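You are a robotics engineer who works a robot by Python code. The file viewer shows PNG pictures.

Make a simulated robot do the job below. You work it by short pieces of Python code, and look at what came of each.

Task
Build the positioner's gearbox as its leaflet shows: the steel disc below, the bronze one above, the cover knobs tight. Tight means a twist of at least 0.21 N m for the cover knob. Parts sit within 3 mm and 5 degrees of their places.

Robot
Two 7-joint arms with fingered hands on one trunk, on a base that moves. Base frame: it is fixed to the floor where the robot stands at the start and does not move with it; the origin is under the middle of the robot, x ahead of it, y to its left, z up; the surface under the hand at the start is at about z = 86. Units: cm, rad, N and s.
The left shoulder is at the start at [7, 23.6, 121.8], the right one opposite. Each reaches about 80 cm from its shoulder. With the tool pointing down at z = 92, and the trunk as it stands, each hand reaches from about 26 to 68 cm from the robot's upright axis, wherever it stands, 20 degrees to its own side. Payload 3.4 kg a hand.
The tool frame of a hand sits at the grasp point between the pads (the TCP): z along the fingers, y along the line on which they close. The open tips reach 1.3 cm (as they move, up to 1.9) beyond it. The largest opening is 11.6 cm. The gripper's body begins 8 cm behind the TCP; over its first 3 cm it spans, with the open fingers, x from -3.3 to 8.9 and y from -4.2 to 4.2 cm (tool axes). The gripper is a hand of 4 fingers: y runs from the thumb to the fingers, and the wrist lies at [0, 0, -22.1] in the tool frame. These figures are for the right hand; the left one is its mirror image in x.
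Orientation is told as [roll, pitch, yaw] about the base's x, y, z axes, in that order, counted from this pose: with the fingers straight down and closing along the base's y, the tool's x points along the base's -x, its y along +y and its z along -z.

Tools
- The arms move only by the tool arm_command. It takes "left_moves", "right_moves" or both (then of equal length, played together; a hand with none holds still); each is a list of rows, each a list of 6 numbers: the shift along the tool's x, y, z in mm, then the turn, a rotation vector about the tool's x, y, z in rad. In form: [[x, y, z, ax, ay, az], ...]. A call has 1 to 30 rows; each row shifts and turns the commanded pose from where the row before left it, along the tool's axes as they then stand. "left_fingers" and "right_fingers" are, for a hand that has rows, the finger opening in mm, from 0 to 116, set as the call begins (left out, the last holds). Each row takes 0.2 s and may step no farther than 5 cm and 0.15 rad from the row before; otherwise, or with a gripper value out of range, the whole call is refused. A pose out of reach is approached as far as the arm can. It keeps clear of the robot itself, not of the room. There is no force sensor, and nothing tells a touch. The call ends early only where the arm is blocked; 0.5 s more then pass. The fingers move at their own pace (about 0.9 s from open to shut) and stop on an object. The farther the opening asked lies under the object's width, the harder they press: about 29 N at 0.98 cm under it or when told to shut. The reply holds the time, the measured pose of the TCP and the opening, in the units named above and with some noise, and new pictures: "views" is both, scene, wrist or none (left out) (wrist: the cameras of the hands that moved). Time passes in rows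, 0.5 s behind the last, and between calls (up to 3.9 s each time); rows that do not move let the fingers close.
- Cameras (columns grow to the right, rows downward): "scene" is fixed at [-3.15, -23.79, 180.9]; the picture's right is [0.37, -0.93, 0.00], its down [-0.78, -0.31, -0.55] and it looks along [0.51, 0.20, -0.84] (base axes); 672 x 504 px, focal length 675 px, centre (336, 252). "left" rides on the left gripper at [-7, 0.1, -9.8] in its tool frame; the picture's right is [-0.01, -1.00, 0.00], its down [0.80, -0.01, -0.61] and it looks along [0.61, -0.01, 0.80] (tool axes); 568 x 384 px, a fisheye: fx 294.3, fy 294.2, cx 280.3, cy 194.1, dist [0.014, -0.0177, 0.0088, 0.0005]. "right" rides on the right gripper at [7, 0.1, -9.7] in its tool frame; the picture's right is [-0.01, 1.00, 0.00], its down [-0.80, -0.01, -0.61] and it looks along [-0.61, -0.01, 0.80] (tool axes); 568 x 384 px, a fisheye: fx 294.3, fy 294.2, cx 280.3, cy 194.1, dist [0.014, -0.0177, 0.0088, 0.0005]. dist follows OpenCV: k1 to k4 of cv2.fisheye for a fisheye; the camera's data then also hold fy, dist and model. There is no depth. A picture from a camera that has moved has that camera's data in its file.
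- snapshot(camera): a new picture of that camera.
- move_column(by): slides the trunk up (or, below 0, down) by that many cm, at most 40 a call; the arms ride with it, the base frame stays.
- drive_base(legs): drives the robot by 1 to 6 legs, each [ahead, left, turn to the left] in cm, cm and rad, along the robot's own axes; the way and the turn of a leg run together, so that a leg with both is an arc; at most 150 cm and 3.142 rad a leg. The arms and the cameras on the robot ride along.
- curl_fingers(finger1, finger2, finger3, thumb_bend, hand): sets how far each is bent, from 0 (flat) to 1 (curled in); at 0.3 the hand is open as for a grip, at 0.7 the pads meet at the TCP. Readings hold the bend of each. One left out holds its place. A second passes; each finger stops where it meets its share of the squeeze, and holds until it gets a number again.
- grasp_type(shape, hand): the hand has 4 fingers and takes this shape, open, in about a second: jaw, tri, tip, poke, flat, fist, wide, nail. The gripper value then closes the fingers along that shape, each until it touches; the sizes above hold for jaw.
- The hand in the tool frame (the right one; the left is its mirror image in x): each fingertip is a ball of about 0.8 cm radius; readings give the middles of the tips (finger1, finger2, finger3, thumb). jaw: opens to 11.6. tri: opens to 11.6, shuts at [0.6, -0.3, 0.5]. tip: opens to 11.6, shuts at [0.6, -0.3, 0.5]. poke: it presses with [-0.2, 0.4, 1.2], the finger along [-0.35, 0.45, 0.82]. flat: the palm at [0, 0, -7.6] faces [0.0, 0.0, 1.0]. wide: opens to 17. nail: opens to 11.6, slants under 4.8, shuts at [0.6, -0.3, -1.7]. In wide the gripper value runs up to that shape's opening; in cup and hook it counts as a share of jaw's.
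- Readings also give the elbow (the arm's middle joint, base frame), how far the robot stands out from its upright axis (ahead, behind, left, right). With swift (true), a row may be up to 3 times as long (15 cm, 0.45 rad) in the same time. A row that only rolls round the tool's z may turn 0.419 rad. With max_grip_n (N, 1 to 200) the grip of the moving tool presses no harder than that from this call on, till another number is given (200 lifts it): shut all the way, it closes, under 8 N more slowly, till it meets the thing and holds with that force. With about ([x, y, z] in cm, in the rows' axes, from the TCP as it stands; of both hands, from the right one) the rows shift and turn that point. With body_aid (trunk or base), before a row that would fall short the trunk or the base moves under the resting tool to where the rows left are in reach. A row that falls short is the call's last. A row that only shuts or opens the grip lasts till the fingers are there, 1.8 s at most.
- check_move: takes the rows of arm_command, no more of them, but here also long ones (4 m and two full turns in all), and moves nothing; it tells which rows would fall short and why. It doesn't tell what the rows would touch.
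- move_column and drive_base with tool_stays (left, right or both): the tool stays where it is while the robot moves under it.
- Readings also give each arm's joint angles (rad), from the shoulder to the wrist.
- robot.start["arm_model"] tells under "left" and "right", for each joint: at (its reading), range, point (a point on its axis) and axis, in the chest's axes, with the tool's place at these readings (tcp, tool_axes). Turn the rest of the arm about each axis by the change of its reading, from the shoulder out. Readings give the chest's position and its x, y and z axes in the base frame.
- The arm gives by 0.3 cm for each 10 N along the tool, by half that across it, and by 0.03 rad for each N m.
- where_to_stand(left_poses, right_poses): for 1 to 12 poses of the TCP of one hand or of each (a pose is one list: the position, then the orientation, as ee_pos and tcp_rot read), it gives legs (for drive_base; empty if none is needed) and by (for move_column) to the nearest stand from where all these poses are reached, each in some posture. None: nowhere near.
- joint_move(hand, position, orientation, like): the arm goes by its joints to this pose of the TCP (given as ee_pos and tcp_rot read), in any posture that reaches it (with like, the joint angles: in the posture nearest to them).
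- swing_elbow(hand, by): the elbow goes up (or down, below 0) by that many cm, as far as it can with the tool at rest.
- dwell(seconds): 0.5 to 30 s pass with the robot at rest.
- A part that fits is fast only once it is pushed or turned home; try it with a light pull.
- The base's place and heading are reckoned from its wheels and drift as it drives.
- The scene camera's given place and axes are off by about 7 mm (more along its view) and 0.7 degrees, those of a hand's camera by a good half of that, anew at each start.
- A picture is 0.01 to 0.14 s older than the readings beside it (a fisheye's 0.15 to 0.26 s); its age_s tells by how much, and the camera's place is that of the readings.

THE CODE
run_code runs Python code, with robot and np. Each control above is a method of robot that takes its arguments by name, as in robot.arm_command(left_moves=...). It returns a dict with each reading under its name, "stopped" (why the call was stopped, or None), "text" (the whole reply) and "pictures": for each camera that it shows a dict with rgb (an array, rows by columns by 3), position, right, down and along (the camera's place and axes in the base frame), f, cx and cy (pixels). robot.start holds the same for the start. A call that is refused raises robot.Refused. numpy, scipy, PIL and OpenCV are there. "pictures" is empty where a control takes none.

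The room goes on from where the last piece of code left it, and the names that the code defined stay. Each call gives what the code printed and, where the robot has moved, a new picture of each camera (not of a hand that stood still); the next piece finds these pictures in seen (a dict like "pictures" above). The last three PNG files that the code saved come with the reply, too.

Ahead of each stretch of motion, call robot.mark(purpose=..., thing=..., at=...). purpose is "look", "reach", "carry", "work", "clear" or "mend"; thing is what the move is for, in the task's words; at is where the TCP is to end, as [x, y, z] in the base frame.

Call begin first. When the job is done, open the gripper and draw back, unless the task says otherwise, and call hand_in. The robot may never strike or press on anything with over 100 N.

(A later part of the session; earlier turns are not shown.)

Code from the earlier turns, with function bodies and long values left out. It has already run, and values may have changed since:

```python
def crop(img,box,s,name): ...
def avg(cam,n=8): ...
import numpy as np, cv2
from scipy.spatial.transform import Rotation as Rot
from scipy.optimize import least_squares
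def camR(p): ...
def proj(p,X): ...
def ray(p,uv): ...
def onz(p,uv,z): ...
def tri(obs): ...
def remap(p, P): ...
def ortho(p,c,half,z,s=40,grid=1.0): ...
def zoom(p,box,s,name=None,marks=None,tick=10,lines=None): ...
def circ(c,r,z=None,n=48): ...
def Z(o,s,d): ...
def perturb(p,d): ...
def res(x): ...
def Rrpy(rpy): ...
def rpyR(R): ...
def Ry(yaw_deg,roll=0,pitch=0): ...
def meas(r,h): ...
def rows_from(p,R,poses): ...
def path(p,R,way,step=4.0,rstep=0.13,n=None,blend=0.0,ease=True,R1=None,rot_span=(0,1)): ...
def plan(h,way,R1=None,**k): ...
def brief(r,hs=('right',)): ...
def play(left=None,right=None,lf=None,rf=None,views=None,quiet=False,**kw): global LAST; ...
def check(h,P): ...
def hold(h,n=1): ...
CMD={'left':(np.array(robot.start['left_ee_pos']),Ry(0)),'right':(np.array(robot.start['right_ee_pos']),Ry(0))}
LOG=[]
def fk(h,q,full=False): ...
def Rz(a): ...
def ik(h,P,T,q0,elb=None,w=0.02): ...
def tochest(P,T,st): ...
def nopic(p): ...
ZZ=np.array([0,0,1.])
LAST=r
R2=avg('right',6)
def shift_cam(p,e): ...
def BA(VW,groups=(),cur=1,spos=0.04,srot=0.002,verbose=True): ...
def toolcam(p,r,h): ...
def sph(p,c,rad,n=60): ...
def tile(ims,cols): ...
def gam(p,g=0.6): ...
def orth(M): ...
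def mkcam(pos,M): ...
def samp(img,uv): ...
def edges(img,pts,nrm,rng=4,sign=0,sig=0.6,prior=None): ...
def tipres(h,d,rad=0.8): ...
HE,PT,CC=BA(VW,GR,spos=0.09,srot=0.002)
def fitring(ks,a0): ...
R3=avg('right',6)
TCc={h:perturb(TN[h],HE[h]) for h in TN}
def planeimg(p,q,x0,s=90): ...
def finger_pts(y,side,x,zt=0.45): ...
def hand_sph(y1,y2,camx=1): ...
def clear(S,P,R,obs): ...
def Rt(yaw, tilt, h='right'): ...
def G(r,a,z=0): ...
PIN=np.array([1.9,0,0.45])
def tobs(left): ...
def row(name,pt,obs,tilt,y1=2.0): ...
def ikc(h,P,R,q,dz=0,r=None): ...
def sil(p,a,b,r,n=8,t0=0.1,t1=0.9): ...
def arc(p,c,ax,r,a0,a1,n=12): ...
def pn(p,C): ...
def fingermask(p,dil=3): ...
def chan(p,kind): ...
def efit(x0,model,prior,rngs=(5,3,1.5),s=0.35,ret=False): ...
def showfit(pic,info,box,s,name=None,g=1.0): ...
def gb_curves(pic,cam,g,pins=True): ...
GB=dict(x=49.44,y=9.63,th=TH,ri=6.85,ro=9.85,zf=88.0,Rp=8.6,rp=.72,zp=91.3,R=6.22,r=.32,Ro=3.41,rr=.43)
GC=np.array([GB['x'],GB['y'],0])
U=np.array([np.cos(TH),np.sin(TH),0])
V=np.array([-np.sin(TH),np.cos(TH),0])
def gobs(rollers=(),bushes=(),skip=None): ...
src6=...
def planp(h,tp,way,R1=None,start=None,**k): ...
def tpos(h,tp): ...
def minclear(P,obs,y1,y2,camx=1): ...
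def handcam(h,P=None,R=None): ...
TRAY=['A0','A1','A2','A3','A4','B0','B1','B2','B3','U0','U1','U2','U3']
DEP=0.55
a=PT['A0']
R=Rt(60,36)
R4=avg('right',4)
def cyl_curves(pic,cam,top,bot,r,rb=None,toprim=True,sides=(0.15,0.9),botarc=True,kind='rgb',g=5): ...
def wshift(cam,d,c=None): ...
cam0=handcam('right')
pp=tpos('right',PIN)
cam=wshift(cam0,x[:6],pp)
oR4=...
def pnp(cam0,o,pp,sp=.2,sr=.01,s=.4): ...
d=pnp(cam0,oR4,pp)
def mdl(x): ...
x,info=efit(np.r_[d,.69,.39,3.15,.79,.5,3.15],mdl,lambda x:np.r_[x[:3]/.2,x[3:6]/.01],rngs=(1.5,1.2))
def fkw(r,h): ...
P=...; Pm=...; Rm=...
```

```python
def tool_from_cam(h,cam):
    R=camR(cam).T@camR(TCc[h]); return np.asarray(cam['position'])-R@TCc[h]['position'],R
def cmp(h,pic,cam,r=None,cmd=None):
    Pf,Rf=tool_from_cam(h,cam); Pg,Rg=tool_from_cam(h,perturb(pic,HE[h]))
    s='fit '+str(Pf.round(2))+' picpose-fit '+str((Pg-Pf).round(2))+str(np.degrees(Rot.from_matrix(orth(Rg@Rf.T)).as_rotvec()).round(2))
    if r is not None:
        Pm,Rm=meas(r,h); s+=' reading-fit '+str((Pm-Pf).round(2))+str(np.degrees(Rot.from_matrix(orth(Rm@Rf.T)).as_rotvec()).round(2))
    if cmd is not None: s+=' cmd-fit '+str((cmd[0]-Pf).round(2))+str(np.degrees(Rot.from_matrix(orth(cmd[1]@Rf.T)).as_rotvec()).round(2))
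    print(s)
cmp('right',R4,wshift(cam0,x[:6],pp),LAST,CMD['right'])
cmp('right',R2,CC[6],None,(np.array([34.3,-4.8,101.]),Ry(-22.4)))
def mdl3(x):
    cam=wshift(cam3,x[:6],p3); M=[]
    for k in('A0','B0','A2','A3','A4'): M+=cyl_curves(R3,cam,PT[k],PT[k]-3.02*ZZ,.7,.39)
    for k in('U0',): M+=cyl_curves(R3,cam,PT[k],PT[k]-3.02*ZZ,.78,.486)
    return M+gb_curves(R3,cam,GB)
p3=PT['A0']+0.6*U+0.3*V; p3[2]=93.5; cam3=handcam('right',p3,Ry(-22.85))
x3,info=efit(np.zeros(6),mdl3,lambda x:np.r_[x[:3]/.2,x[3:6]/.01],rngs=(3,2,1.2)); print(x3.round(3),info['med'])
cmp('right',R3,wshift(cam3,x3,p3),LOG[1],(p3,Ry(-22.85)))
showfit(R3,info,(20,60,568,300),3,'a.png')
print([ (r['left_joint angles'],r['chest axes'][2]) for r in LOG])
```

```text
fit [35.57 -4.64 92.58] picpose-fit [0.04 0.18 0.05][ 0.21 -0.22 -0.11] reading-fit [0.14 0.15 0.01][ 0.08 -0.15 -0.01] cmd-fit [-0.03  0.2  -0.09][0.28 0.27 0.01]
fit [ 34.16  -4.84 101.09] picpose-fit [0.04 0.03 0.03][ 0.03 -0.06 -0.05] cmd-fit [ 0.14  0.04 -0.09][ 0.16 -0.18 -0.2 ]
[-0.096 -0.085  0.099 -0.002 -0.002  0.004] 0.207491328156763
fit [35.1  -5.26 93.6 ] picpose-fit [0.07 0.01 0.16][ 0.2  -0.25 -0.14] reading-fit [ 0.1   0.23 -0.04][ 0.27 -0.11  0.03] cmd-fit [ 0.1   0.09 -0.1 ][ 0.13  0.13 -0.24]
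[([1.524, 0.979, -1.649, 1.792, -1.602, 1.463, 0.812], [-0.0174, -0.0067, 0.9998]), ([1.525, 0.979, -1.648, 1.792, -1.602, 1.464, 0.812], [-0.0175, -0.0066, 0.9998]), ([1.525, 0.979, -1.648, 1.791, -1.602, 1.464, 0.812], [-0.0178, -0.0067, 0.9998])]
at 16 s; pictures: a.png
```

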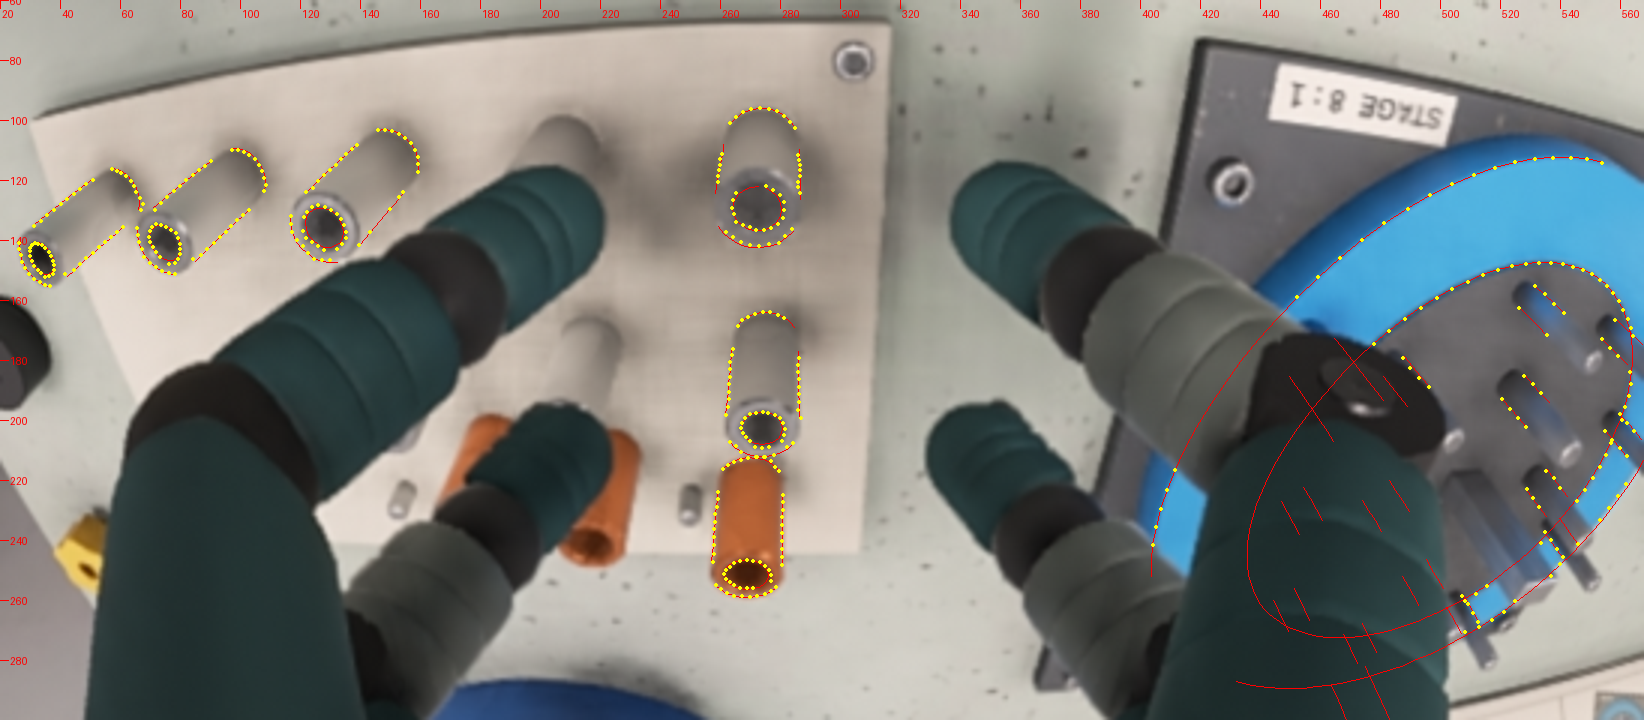

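```python
off=x[:3].copy()
P=planp('right',PIN,[a-DEP*ZZ-off],n=3)
r=play(right=P+[P[-1]],views='wrist')
def trayfit(pic,ks,d0=np.zeros(6),rngs=(3,2,1.2),gb=True):
    cam0=handcam('right'); pp=tpos('right',PIN)
    def m(x):
        cam=wshift(cam0,x[:6],pp); M=[]
        for k in ks: M+=cyl_curves(pic,cam,PT[k],PT[k]-3.02*ZZ,*((.7,.39) if k[0]!='U' else (.78,.486)))
        return M+(gb_curves(pic,cam,GB) if gb else [])
    x,info=efit(d0,m,lambda x:np.r_[x[:3]/.2,x[3:6]/.01],rngs=rngs); print('trayfit',x.round(3),info['n'],round(info['med'],2)); return x,info,wshift(cam0,x,pp)
pic=r['pictures']['right']
x,info,cam=trayfit(pic,['A0','A1','B1','B2','U1','U2'],x[:6])
print('pinch - roller top',(tpos('right',PIN)+x[:3]-a).round(2))
showfit(pic,info,(20,0,380,255),4,'a.png')
```

```text
right t=17.3 pos [35.53 -4.3  90.71] rpy [ -0.52 -36.21  37.53] err [ 0.02 -0.06  0.  ] [-0.2  -0.42 -0.02] w 2.11 stopped None
   tips [[1.88, 1.91, 0.54], [-1.94, 1.94, 0.47], [-1.93, -1.87, 0.56], [1.96, -1.86, 0.53]] q [1.061, 1.396, -1.543, 2.29, 1.26, -0.67, -1.703]
trayfit [-0.043 -0.134  0.257 -0.004 -0.006  0.001] 422 0.24
pinch - roller top [-0.08  0.07 -0.38]
at 17 s; pictures: scene, right, a.png
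```

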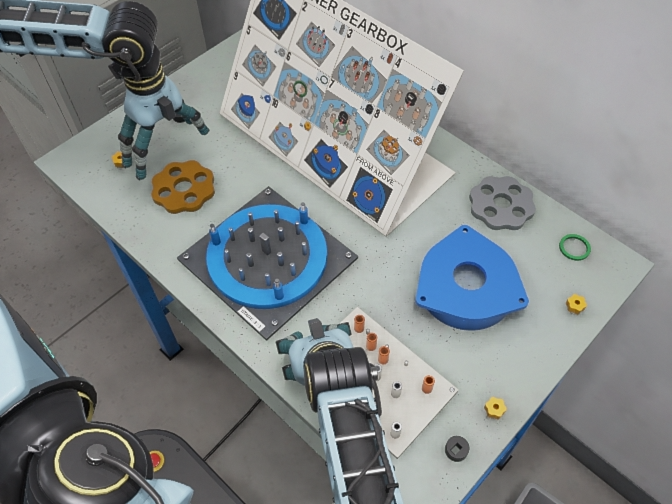

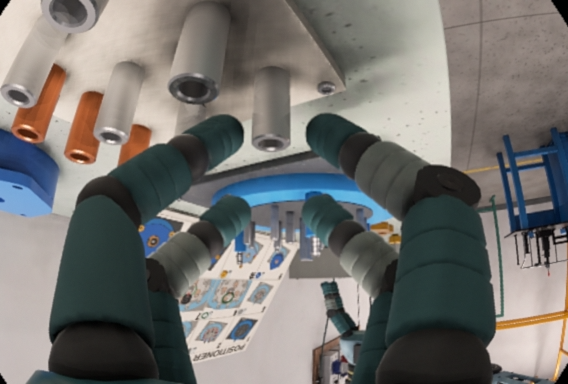

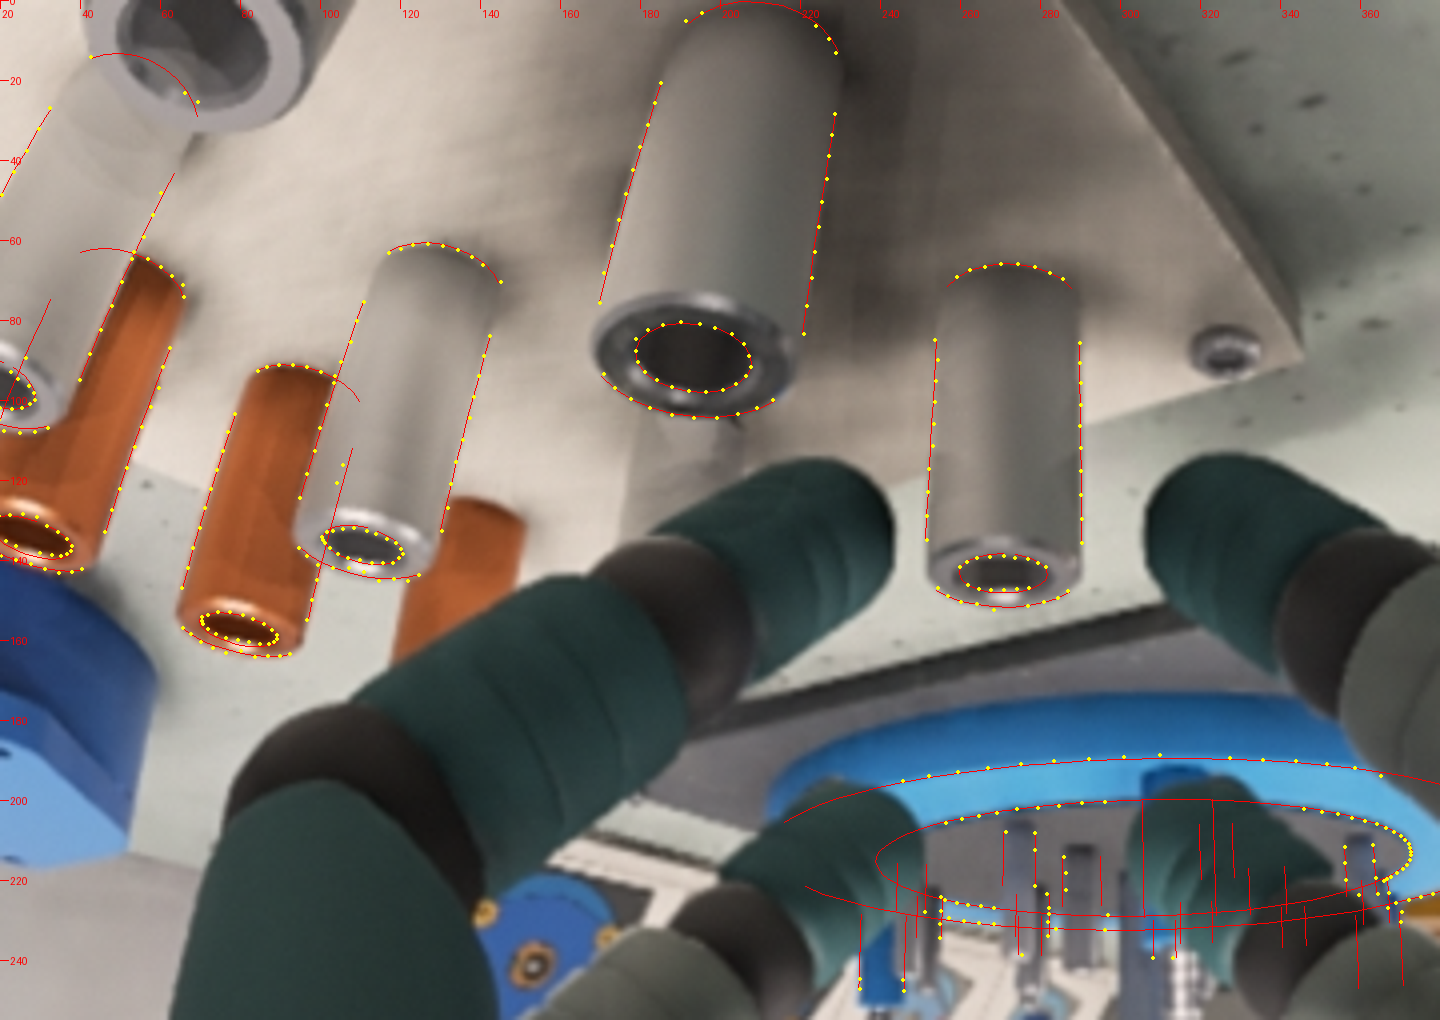

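```python
x1,_,_=trayfit(seen['right'],['A0','A1','B1','B2','U1','U2'],x[:6]); print(seen['right']['age_s'],pic['age_s'])
p2=robot.snapshot(camera='right')['pictures']['right']
x2,_,_=trayfit(p2,['A0','A1','B1','B2','U1','U2'],x[:6]); print(p2['age_s'],p2['position'],pic['position'])
```

```text
trayfit [-0.045 -0.134  0.257 -0.004 -0.006  0.001] 421 0.26
0.248 0.248
trayfit [-0.044 -0.135  0.257 -0.004 -0.006  0.001] 420 0.27
0.248 [ 26.26 -11.14  94.44] [ 26.26 -11.14  94.44]
at 17 s; pictures: none, as the robot has not moved
```

```python
r=play(right=hold('right',1),rf=6,max_grip_n=12,views='wrist'); print(r['right_bend'])
pic=r['pictures']['right']
x,info,cam=trayfit(pic,['A1','B1','B2','U1','U2'],x[:6])
print('pinch - roller top',(tpos('right',PIN)+x[:3]-a).round(2))
zoom(pic,(180,40,380,260),5,'a.png',lines=[proj(m[1],m[2]) for m in cyl_curves(pic,cam,a,a-3.02*ZZ,.7,.39)])
```

```text
right t=18.4 pos [35.55 -4.31 90.7 ] rpy [ -0.52 -36.21  37.53] err [ 0.04 -0.07 -0.01] [-0.2  -0.42 -0.02] w 1.06 stopped None
   tips [[1.91, 1.17, 0.37], [-1.94, 0.62, 0.19], [-1.88, -0.55, 0.13], [1.84, -1.23, 0.38]] q [1.063, 1.395, -1.543, 2.29, 1.258, -0.67, -1.702]
[0.67, 0.72, 0.72, 0.66]
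trayfit [-0.091 -0.143  0.179 -0.012  0.005  0.   ] 240 0.26
pinch - roller top [-0.13  0.06 -0.46]
at 18 s; pictures: scene, right, a.png
```

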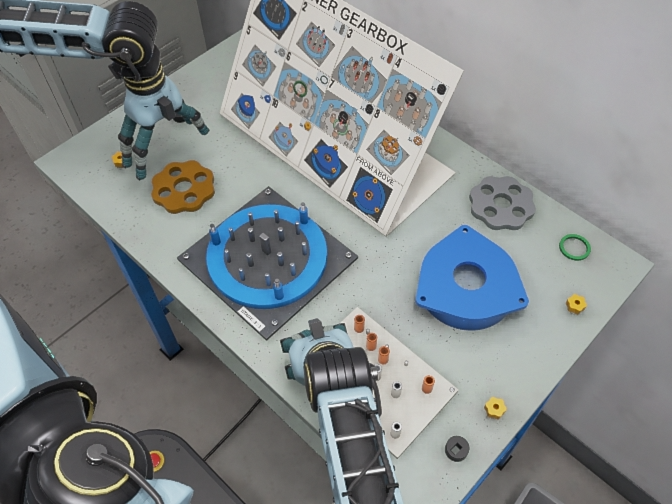

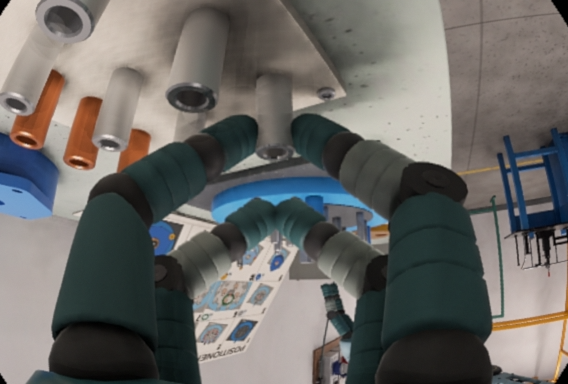

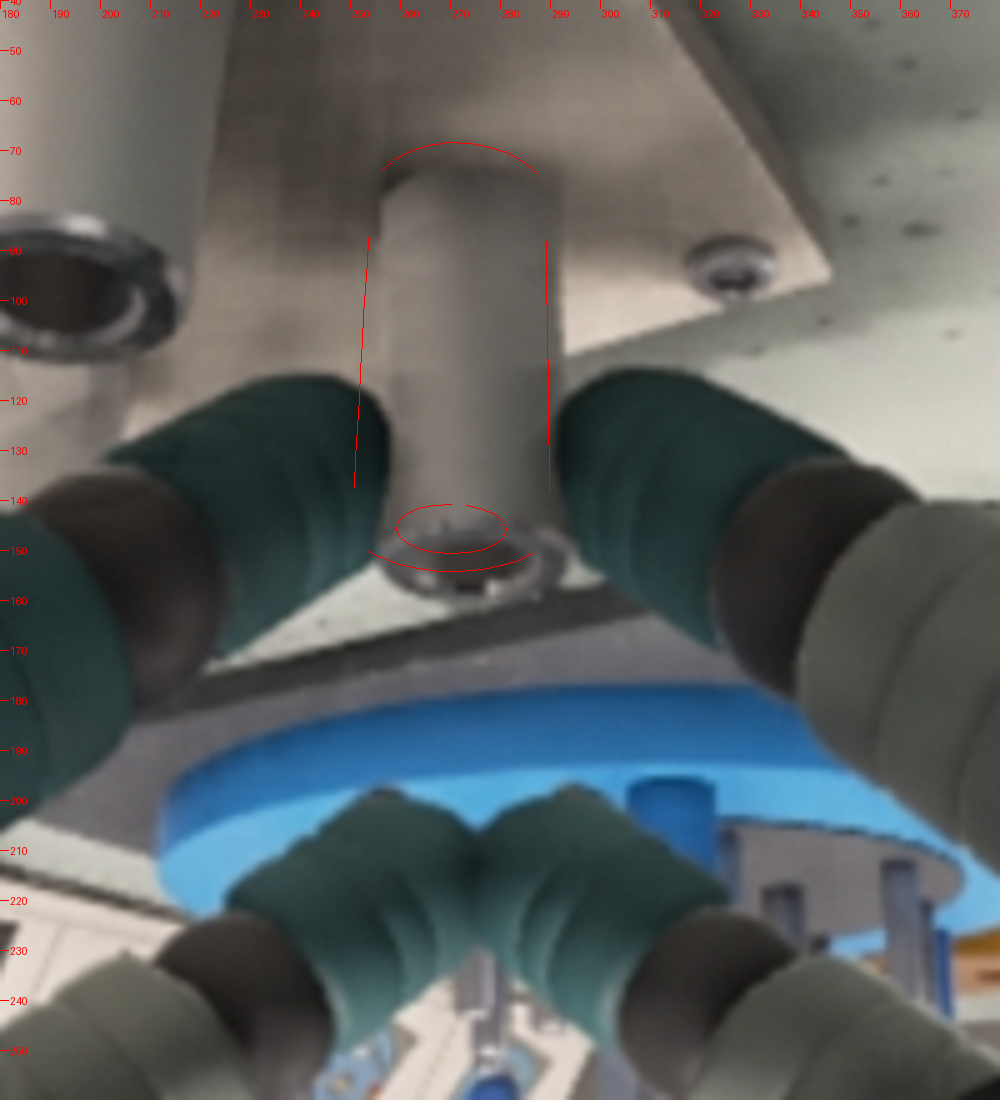

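```python
pic=avg('right',4)
x,info,cam=trayfit(pic,['A1','B1','B2','U1','U2'],np.array([-.03,-.1,0.0,-.004,-.006,0]),rngs=(3,2,1.5,1.2))
print('pinch - roller top',(tpos('right',PIN)+x[:3]-a).round(2))
showfit(pic,info,(20,0,380,255),4,'a.png')
def inhand(pic,R,r=.7,rb=.39,L=3.0,x0=None,dep=DEP,rngs=(4,2.5,1.5,1.2),kind='rgb'):
    """roller pose in the tool frame: offset of its top from the pinch point (level axes) and its lean"""
    up=R.T@ZZ; ey=np.array([0,1.,0]); ef=np.cross(ey,up)*np.sign(np.cross(ey,up)[0]*-1); q=TCc['right']
    def geo(x):
        ax=up+x[3]*ef+x[4]*ey; ax/=np.linalg.norm(ax); c=PIN+x[0]*ef+x[1]*ey; top=c+ax*x[2]; return top,top-ax*L
    def m(x):
        top,bot=geo(x); return cyl_curves(pic,q,top,bot,r,rb,sides=(.08,.6),kind=kind)
    x0=np.array([0,0,dep,0,0]) if x0 is None else x0
    x,info=efit(x0,m,lambda x:np.r_[x[0]/.15,x[1]/.15,(x[2]-dep)/.3,x[3:]/.05],rngs=rngs)
    print('inhand fwd,side,dep',x[:3].round(3),'lean',np.degrees(x[3:]).round(1),'sd',info['sd'].round(3),info['n'],round(info['med'],2))
    return x,info,geo(x)
xi,info,(tp,bt)=inhand(pic,CMD['right'][1],dep=.65)
showfit(pic,info,(230,55,320,175),9,'b.png')
```

```text
trayfit [-0.094 -0.147 -0.01  -0.005 -0.006 -0.   ] 339 0.23
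pinch - roller top [-0.13  0.06 -0.65]
inhand fwd,side,dep [-0.128 -0.021  0.782] lean [-2.6 -0.6] sd [0.048 0.008 0.027 0.012 0.005] 39 0.25
at 18 s; pictures: a.png, b.png
```

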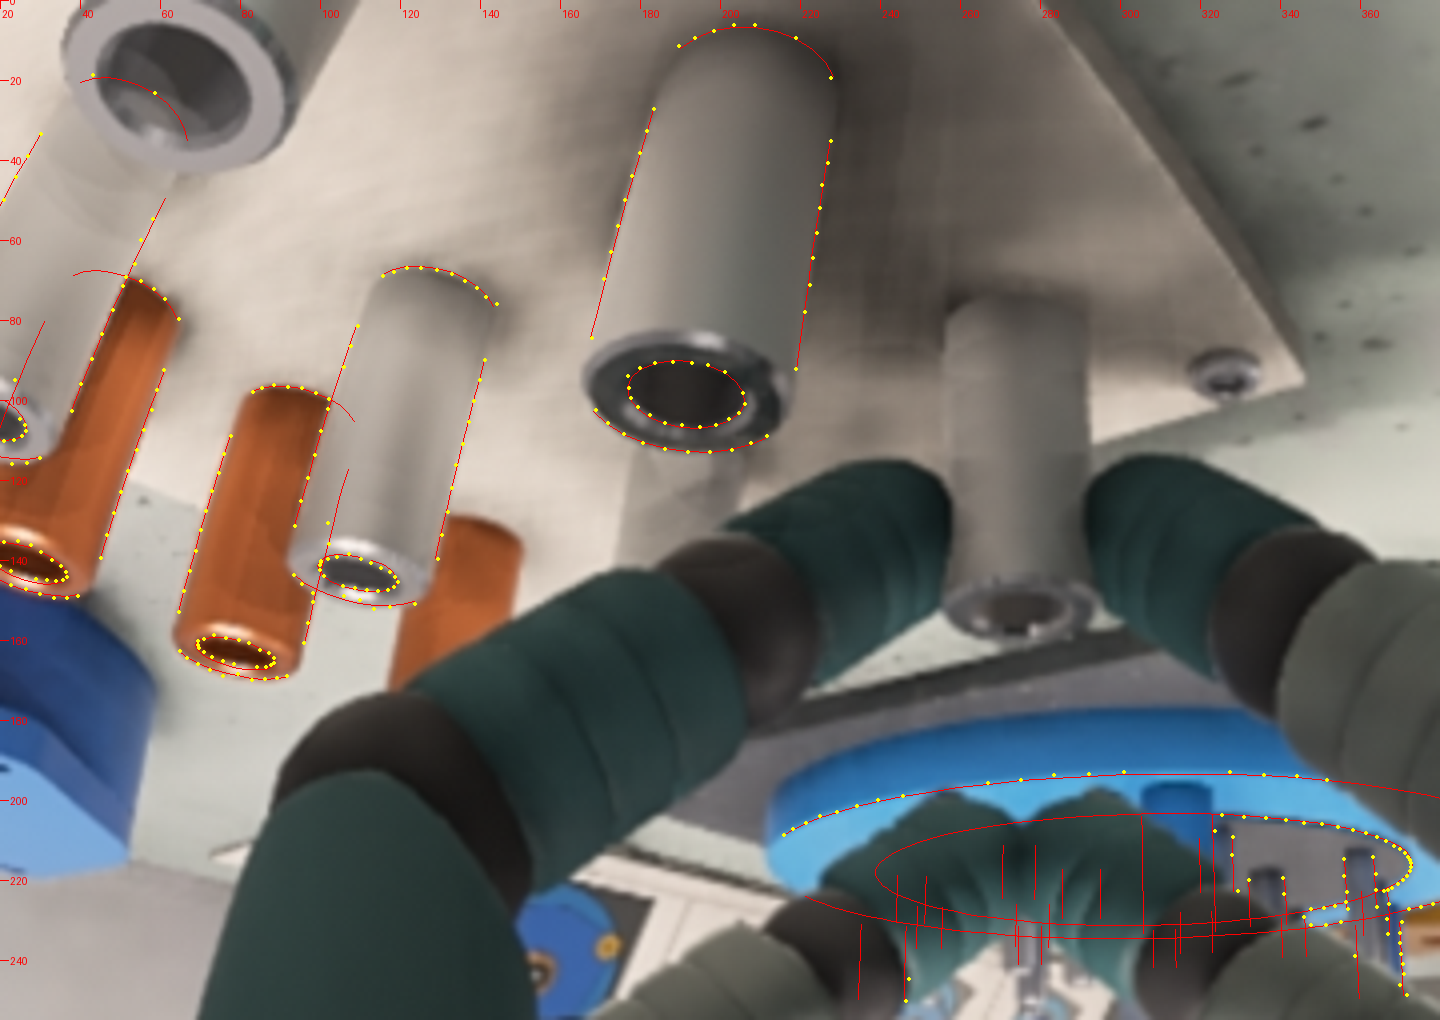

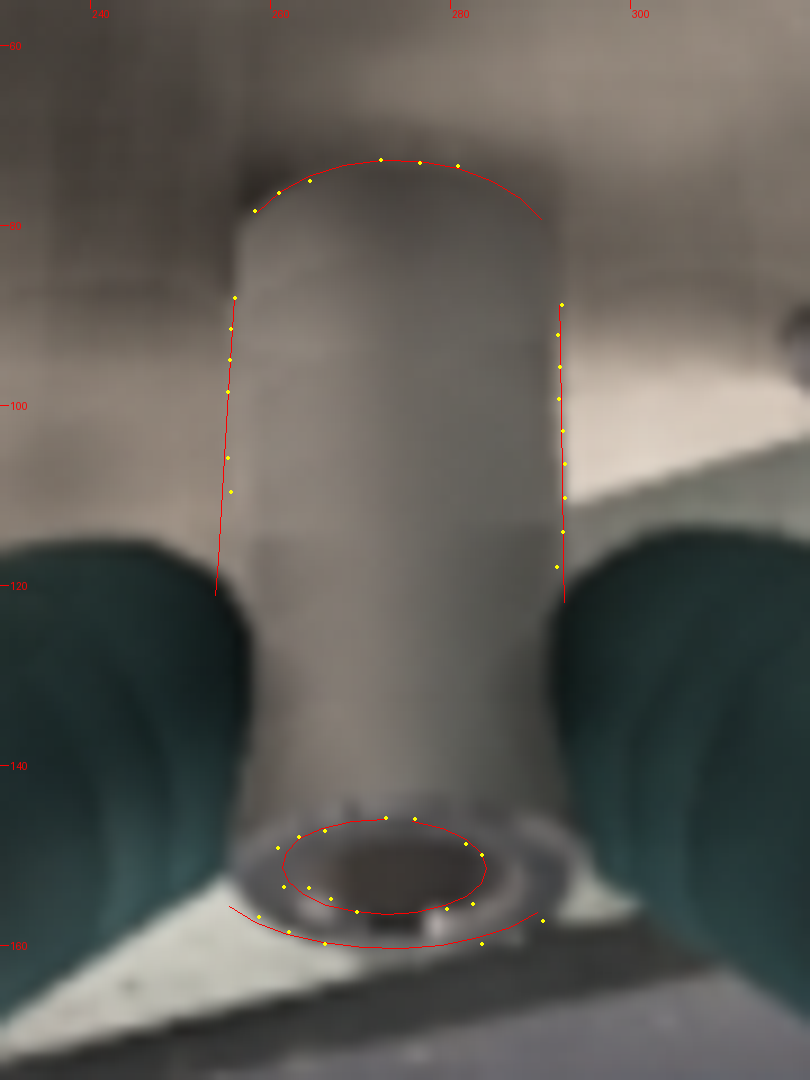

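```python
TRAY.remove('A0'); ROLL=[]; BUSH=[]
OFF=np.array([-.1,-.13,0])
def carried(R,dep,r=.7,L=3.02):
    up=R.T@ZZ; return np.array([[*(PIN+up*(dep-t)),r] for t in np.linspace(r,L-r*.4,5)])
def minclear2(P,obs,S): return round(min(clear(S,q,Q,obs) for q,Q in P),2)
dep=.72; pin=G(GB['R'],40*8-10,91.1)
p0=tpos('right',PIN); hov=pin+(0.4+3.02-dep)*ZZ-OFF
P=planp('right',PIN,[p0+1.4*ZZ],n=2,ease=False)
P+=planp('right',PIN,[[*p0[:2],94.8],[*hov[:2],94.8],hov],Rt(45,36),start=P[-1],blend=2.5)
S=np.r_[hand_sph(1.3,.7),carried(CMD['right'][1],dep)]
print(len(P),minclear2(P[2:-1],tobs(TRAY)+gobs(skip=('P',8)),S),check('right',P))
robot.mark(purpose='carry',thing='steel roller',at=list(P[-1][0]-2.9*ZZ))
r=play(right=P+[P[-1]]*3)
```

```text
10 1.78 every row is in reach
right fingertips at the last pose, as now bent (base frame): [[50.9, 4.9, 93.8], [53.9, 5.5, 96.2], [54.3, 4.3, 96.3], [51.8, 2.7, 93.8]]
right t=21.8 pos [52.62  4.36 95.32] rpy [  0.06 -36.04  22.52] err [0.06 0.07 0.04] [ 0.06 -0.02  0.31] w 1.03 stopped None
   tips [[1.91, 1.17, 0.37], [-1.94, 0.62, 0.19], [-1.97, -0.6, 0.24], [1.84, -1.23, 0.38]] q [1.25, 0.693, -1.494, 1.88, 1.019, -0.97, -1.072]
at 22 s; pictures: scene, right
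```

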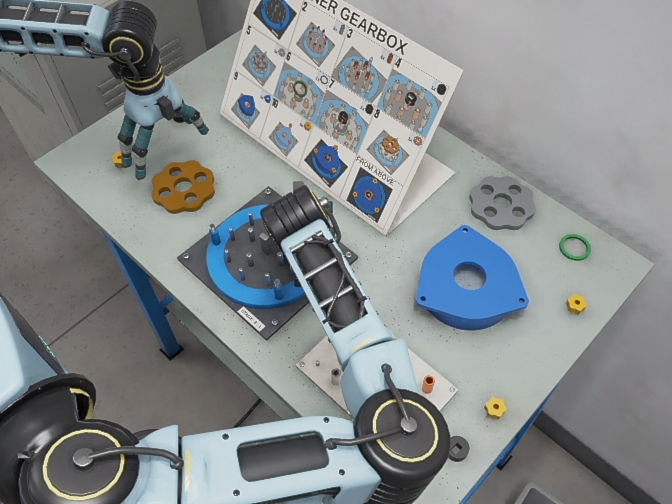

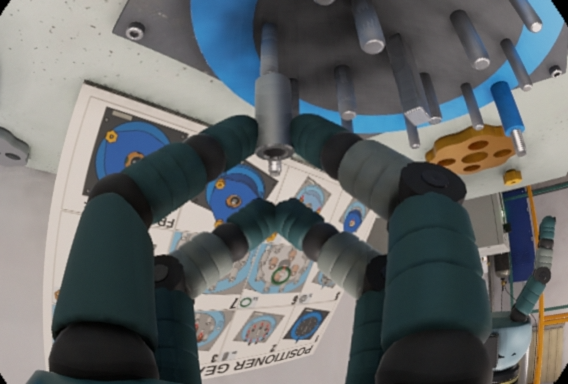

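```python
src7=r'''
def regcam(pic,cam0,pp,d0=np.zeros(6),rngs=(7,4,2,1.2),extra=None,sp=.15,sr=.006):
    g=dict(GB,rollers=ROLL,bushes=BUSH)
    pr=lambda x:np.r_[(x[:3]-d0[:3])/sp,(x[3:6]-d0[3:6])/sr]
    x,_=efit(d0,lambda x:gb_curves(pic,wshift(cam0,x,pp),g,pins=False)[:3],lambda x:pr(x)*3,rngs=rngs[:2])
    x,info=efit(x,lambda x:gb_curves(pic,wshift(cam0,x,pp),g)+(extra(pic,wshift(cam0,x,pp)) if extra else []),pr,rngs=rngs[2:])
    return x,info,wshift(cam0,x,pp)
def flip(im): return im.rotate(180)
'''
exec(src7)
PR=avg('right',4); PL=avg('left',4)
pp=tpos('right',PIN)
xr,ir,camr=regcam(PR,handcam('right'),pp,np.r_[OFF,0,0,0]); print('right',xr.round(3),ir['sd'].round(3),ir['n'],ir['med'])
LCAM=CC[5]
xl,il,caml=regcam(PL,LCAM,GC+90*ZZ,rngs=(2,1.5,1.5,1.2),sp=.05,sr=.002); print('left',xl.round(3),il['n'],il['med'])
xi,ii,(tp,bt)=inhand(PR,CMD['right'][1],dep=.72)
Pf,Rf=tool_from_cam('right',camr); print('bottom - pin',(Pf+Rf@bt-pin).round(2),'top',(Pf+Rf@tp-pin).round(2))
showfit(PR,ir,(170,0,568,200),4,'a.png')
top,bot=Pf+Rf@tp,Pf+Rf@bt
def cyl_lines(cam,top,bot,r): return [proj(cam,C) for C in sil(cam,bot,top,r,4,0,1)+[arc(cam,top,top-bot,r,0,360,30),arc(cam,bot,top-bot,r,0,360,30)]]
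a1=zoom(PR,(230,10,320,175),6,lines=cyl_lines(camr,top,bot,.7)+cyl_lines(camr,pin,pin-3*ZZ,.35))
c=proj(caml,pin).astype(int)
a2=zoom(PL,(c[0]-30,c[1]-35,c[0]+30,c[1]+35),14,lines=cyl_lines(caml,top,bot,.7)+cyl_lines(caml,pin,pin-3*ZZ,.35))
a3=zoom(PL,(c[0]-30,c[1]-35,c[0]+30,c[1]+35),14)
tile([a2,a3],2).save('b.png'); tile([a1,zoom(PR,(230,10,320,175),6)],2).save('c.png')
```

```text
right [-0.091  0.048 -0.213  0.012 -0.002  0.004] [0.015 0.014 0.026 0.002 0.002 0.001] 135 0.20508196349375155
left [-0.023 -0.044 -0.027  0.003  0.001  0.   ] 261 0.19897953044764677
inhand fwd,side,dep [0.009 0.005 0.748] lean [0.9 1.6] sd [0.04  0.005 0.022 0.009 0.003] 52 0.29
bottom - pin [0.01 0.14 0.24] top [0.02 0.2  3.24]
at 22 s; pictures: a.png, b.png, c.png
```

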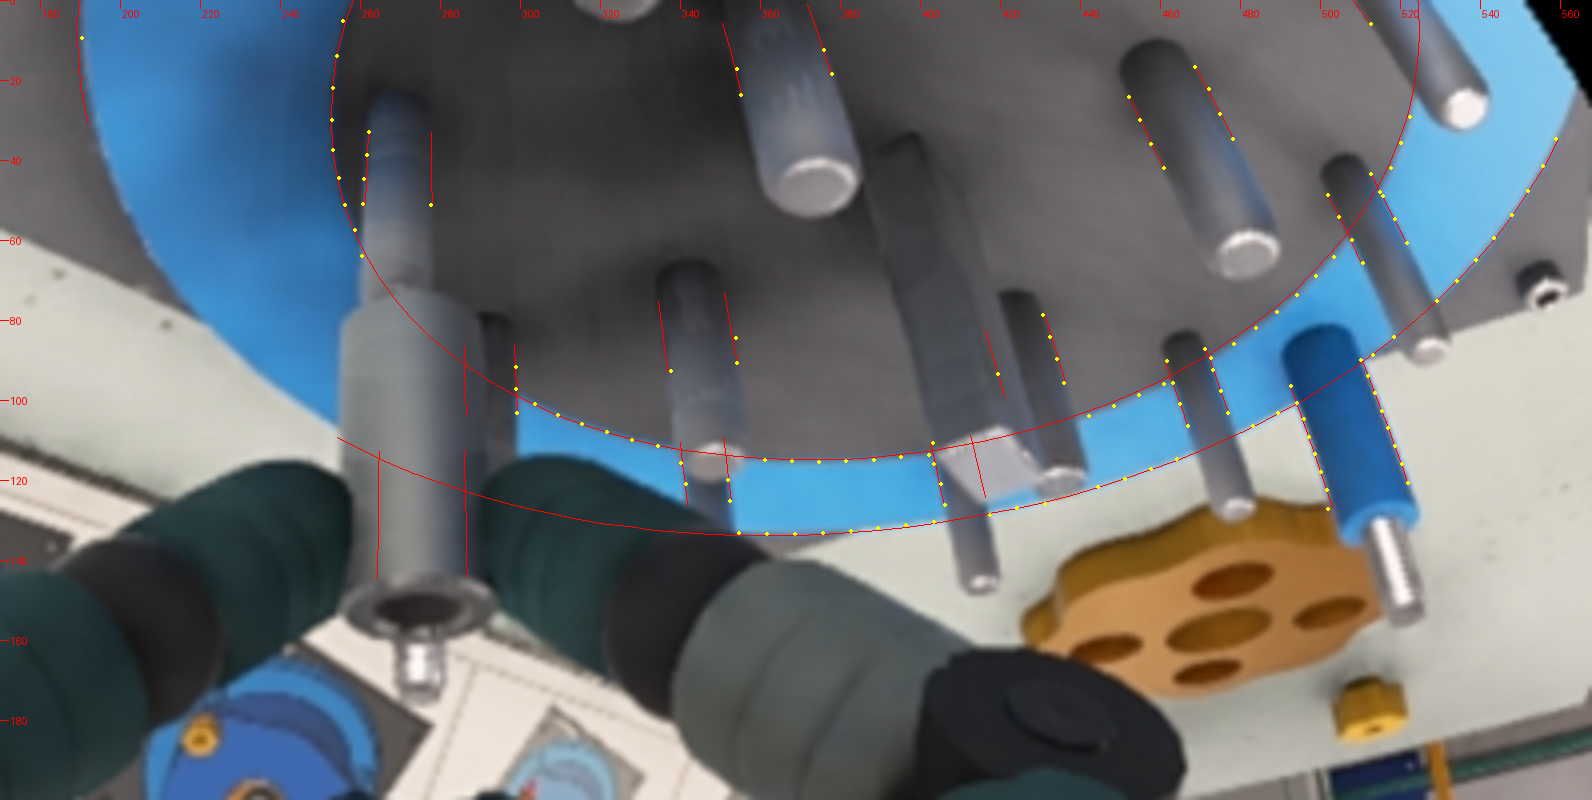

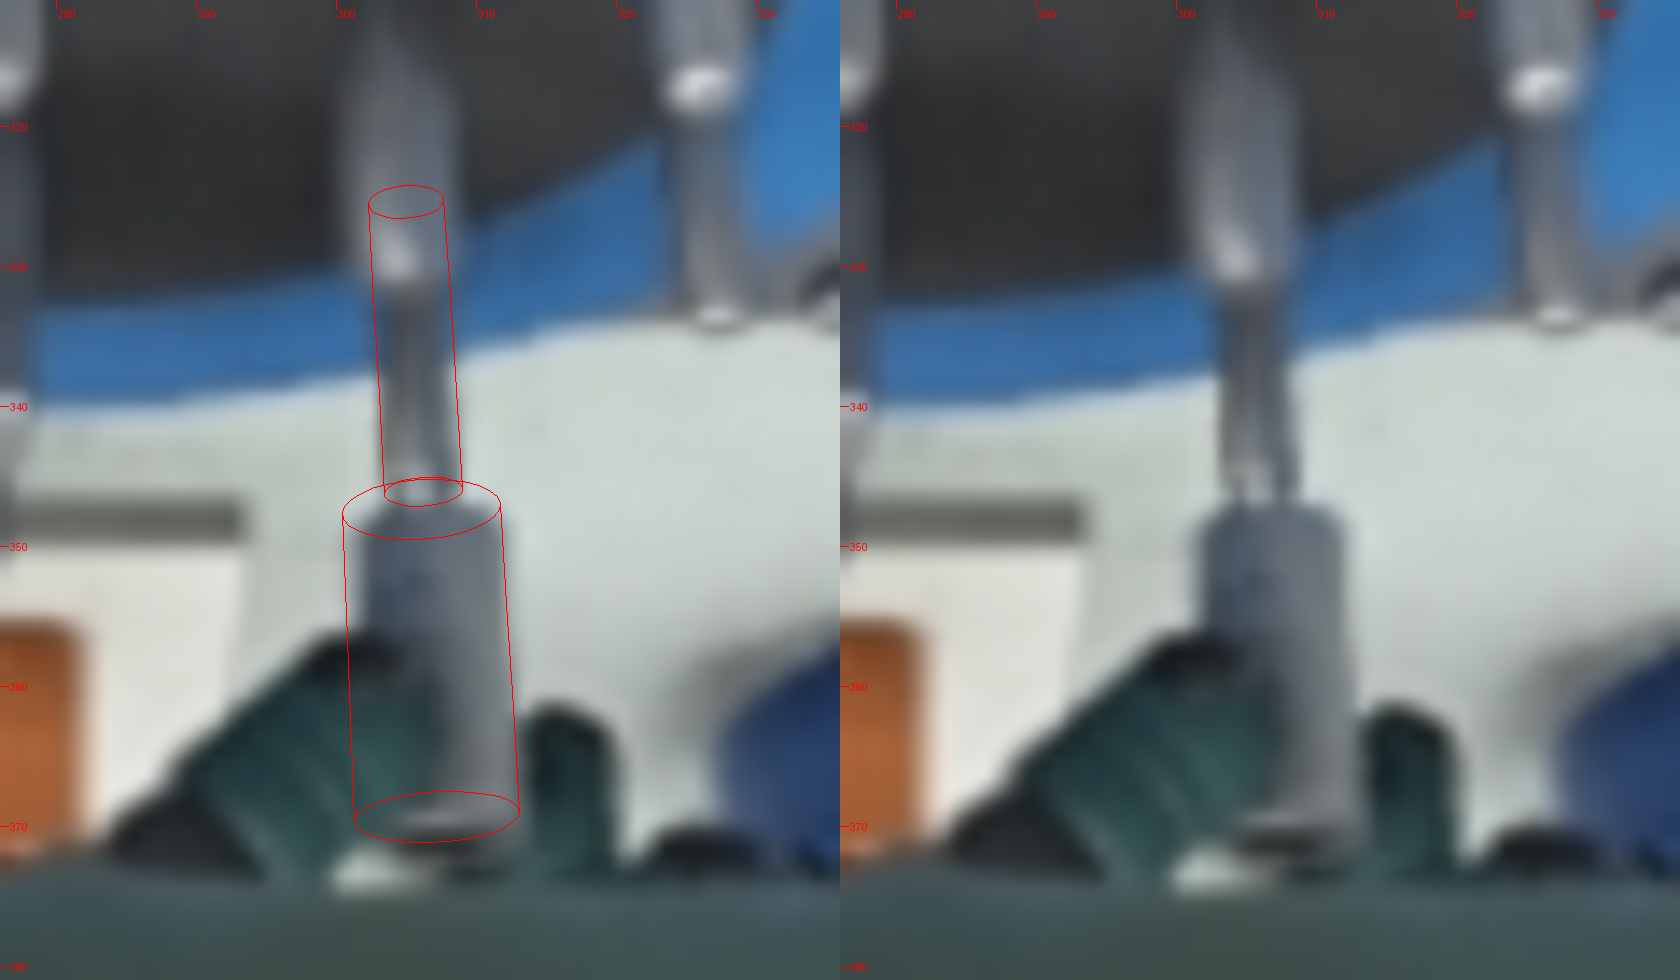

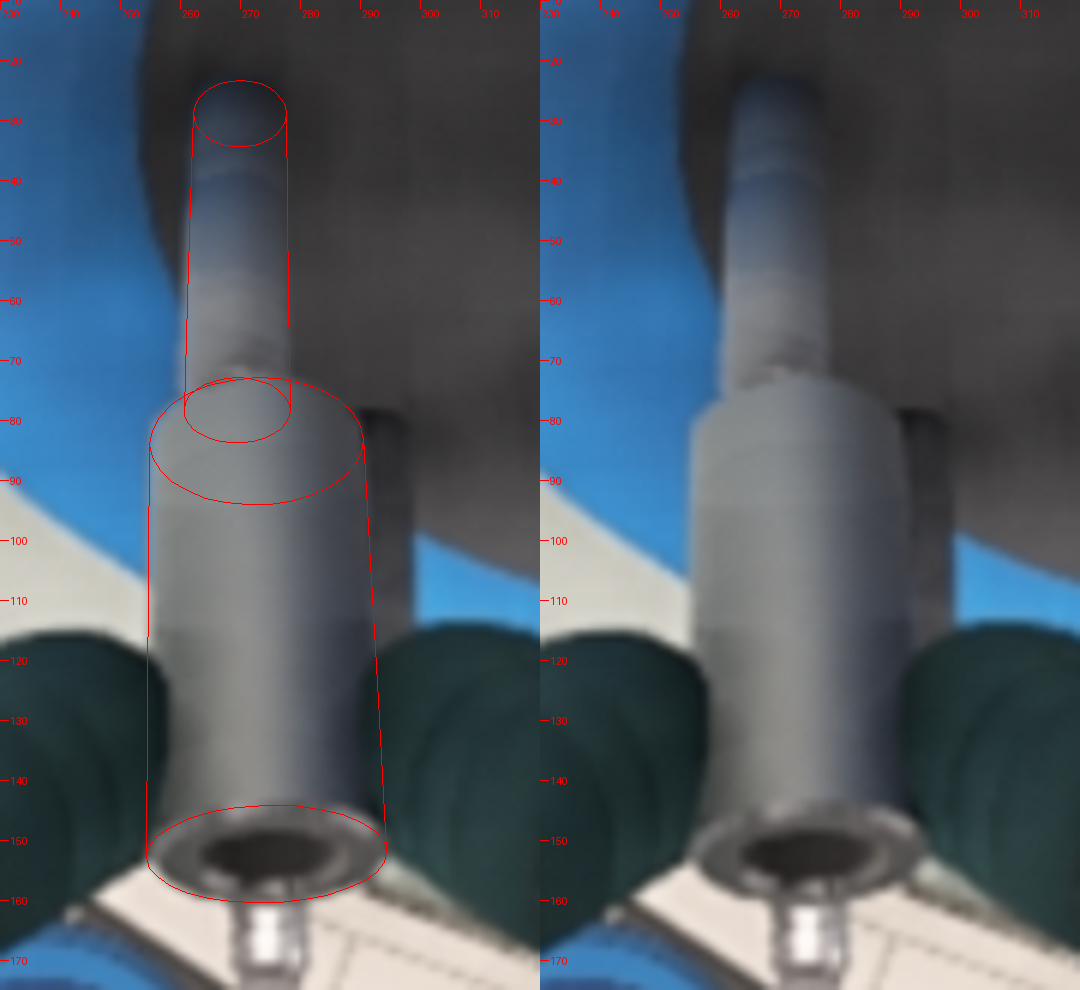

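```python
def lin(p): return (np.asarray(p.get('rgbf',p['rgb']),np.float32)/255)**2.2
g=PL['rgbf'].mean(-1); gl=lin(PL).mean(-1)
for rows in((339,344),(349,355)):
    print(g[rows[0]:rows[1],297:316].mean(0).round(0)); 
    for im in(g,gl):
        pr=im[rows[0]:rows[1],297:316].mean(0); d=np.diff(pr); i=d.argmin(); j=d.argmax()
        cen=lambda k:(np.abs(d[k-1:k+2])*np.arange(k-1,k+2)).sum()/np.abs(d[k-1:k+2]).sum()+298
        print(round(cen(i),2),round(cen(j),2),'centre',round((cen(i)+cen(j))/2,2),'w',round(cen(j)-cen(i),2))
print(proj(caml,pin-0.6*ZZ),proj(caml,bot+.6*ZZ),np.linalg.norm(pin-caml['position']))
print(g[342:352,302:312].round(0))
print(nopic(PL),caml['position'])
showfit(PL,il,(160,215,390,384),6.5,'a.png')
```

```text
[197. 197. 197. 198. 202. 192. 117. 108. 113. 101. 107. 148. 196. 206. 205. 203. 202. 201. 204.]
302.99 308.69 centre 305.84 w 5.7
302.92 308.82 centre 305.87 w 5.89
[188. 190. 191. 178. 135.  87.  80.  85.  88.  95. 104. 111. 114. 115. 126. 176. 201. 204. 202.]
301.63 312.15 centre 306.89 w 10.52
301.18 312.26 centre 306.72 w 11.08
[306.00392363 341.88567031] [306.33957316 351.7453    ] 38.47664026743583
[[192. 117. 116. 119. 105. 109. 146. 199. 208. 206.]
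 [192. 120. 122. 126. 110. 103. 133. 199. 209. 207.]
 [192. 135. 137. 148. 131. 104. 128. 201. 209. 206.]
 [193. 144. 127. 152. 138. 100. 127. 201. 208. 206.]
 [196. 159. 122. 155. 145. 110. 139. 189. 194. 201.]
 [164. 115.  92. 109. 109. 103. 113. 127. 144. 177.]
 [112.  85.  85.  94. 100. 105. 108. 108. 116. 144.]
 [ 92.  83.  88.  94. 100. 106. 110. 110. 112. 128.]
 [ 90.  85.  90.  93. 100. 107. 111. 112. 114. 126.]
 [ 91.  86.  89.  88.  98. 107. 112. 114. 115. 126.]]
{'position': array([ 61.16,  37.95, 106.01]), 'right': array([ 0.9289, -0.3703, -0.0004]), 'down': array([-0.2936, -0.7371,  0.6086]), 'along': array([-0.2256, -0.5653, -0.7934]), 'f': 294.3, 'cx': 280.3, 'cy': 194.1, 'fy': 294.2, 'dist': array([ 0.014 , -0.0177,  0.0088,  0.0005]), 'model': 'fisheye', 'age_s': 0.207, 'std': np.float32(6.0348454)} [ 61.31728247  37.8484439  105.66838605]
at 22 s; pictures: a.png
```

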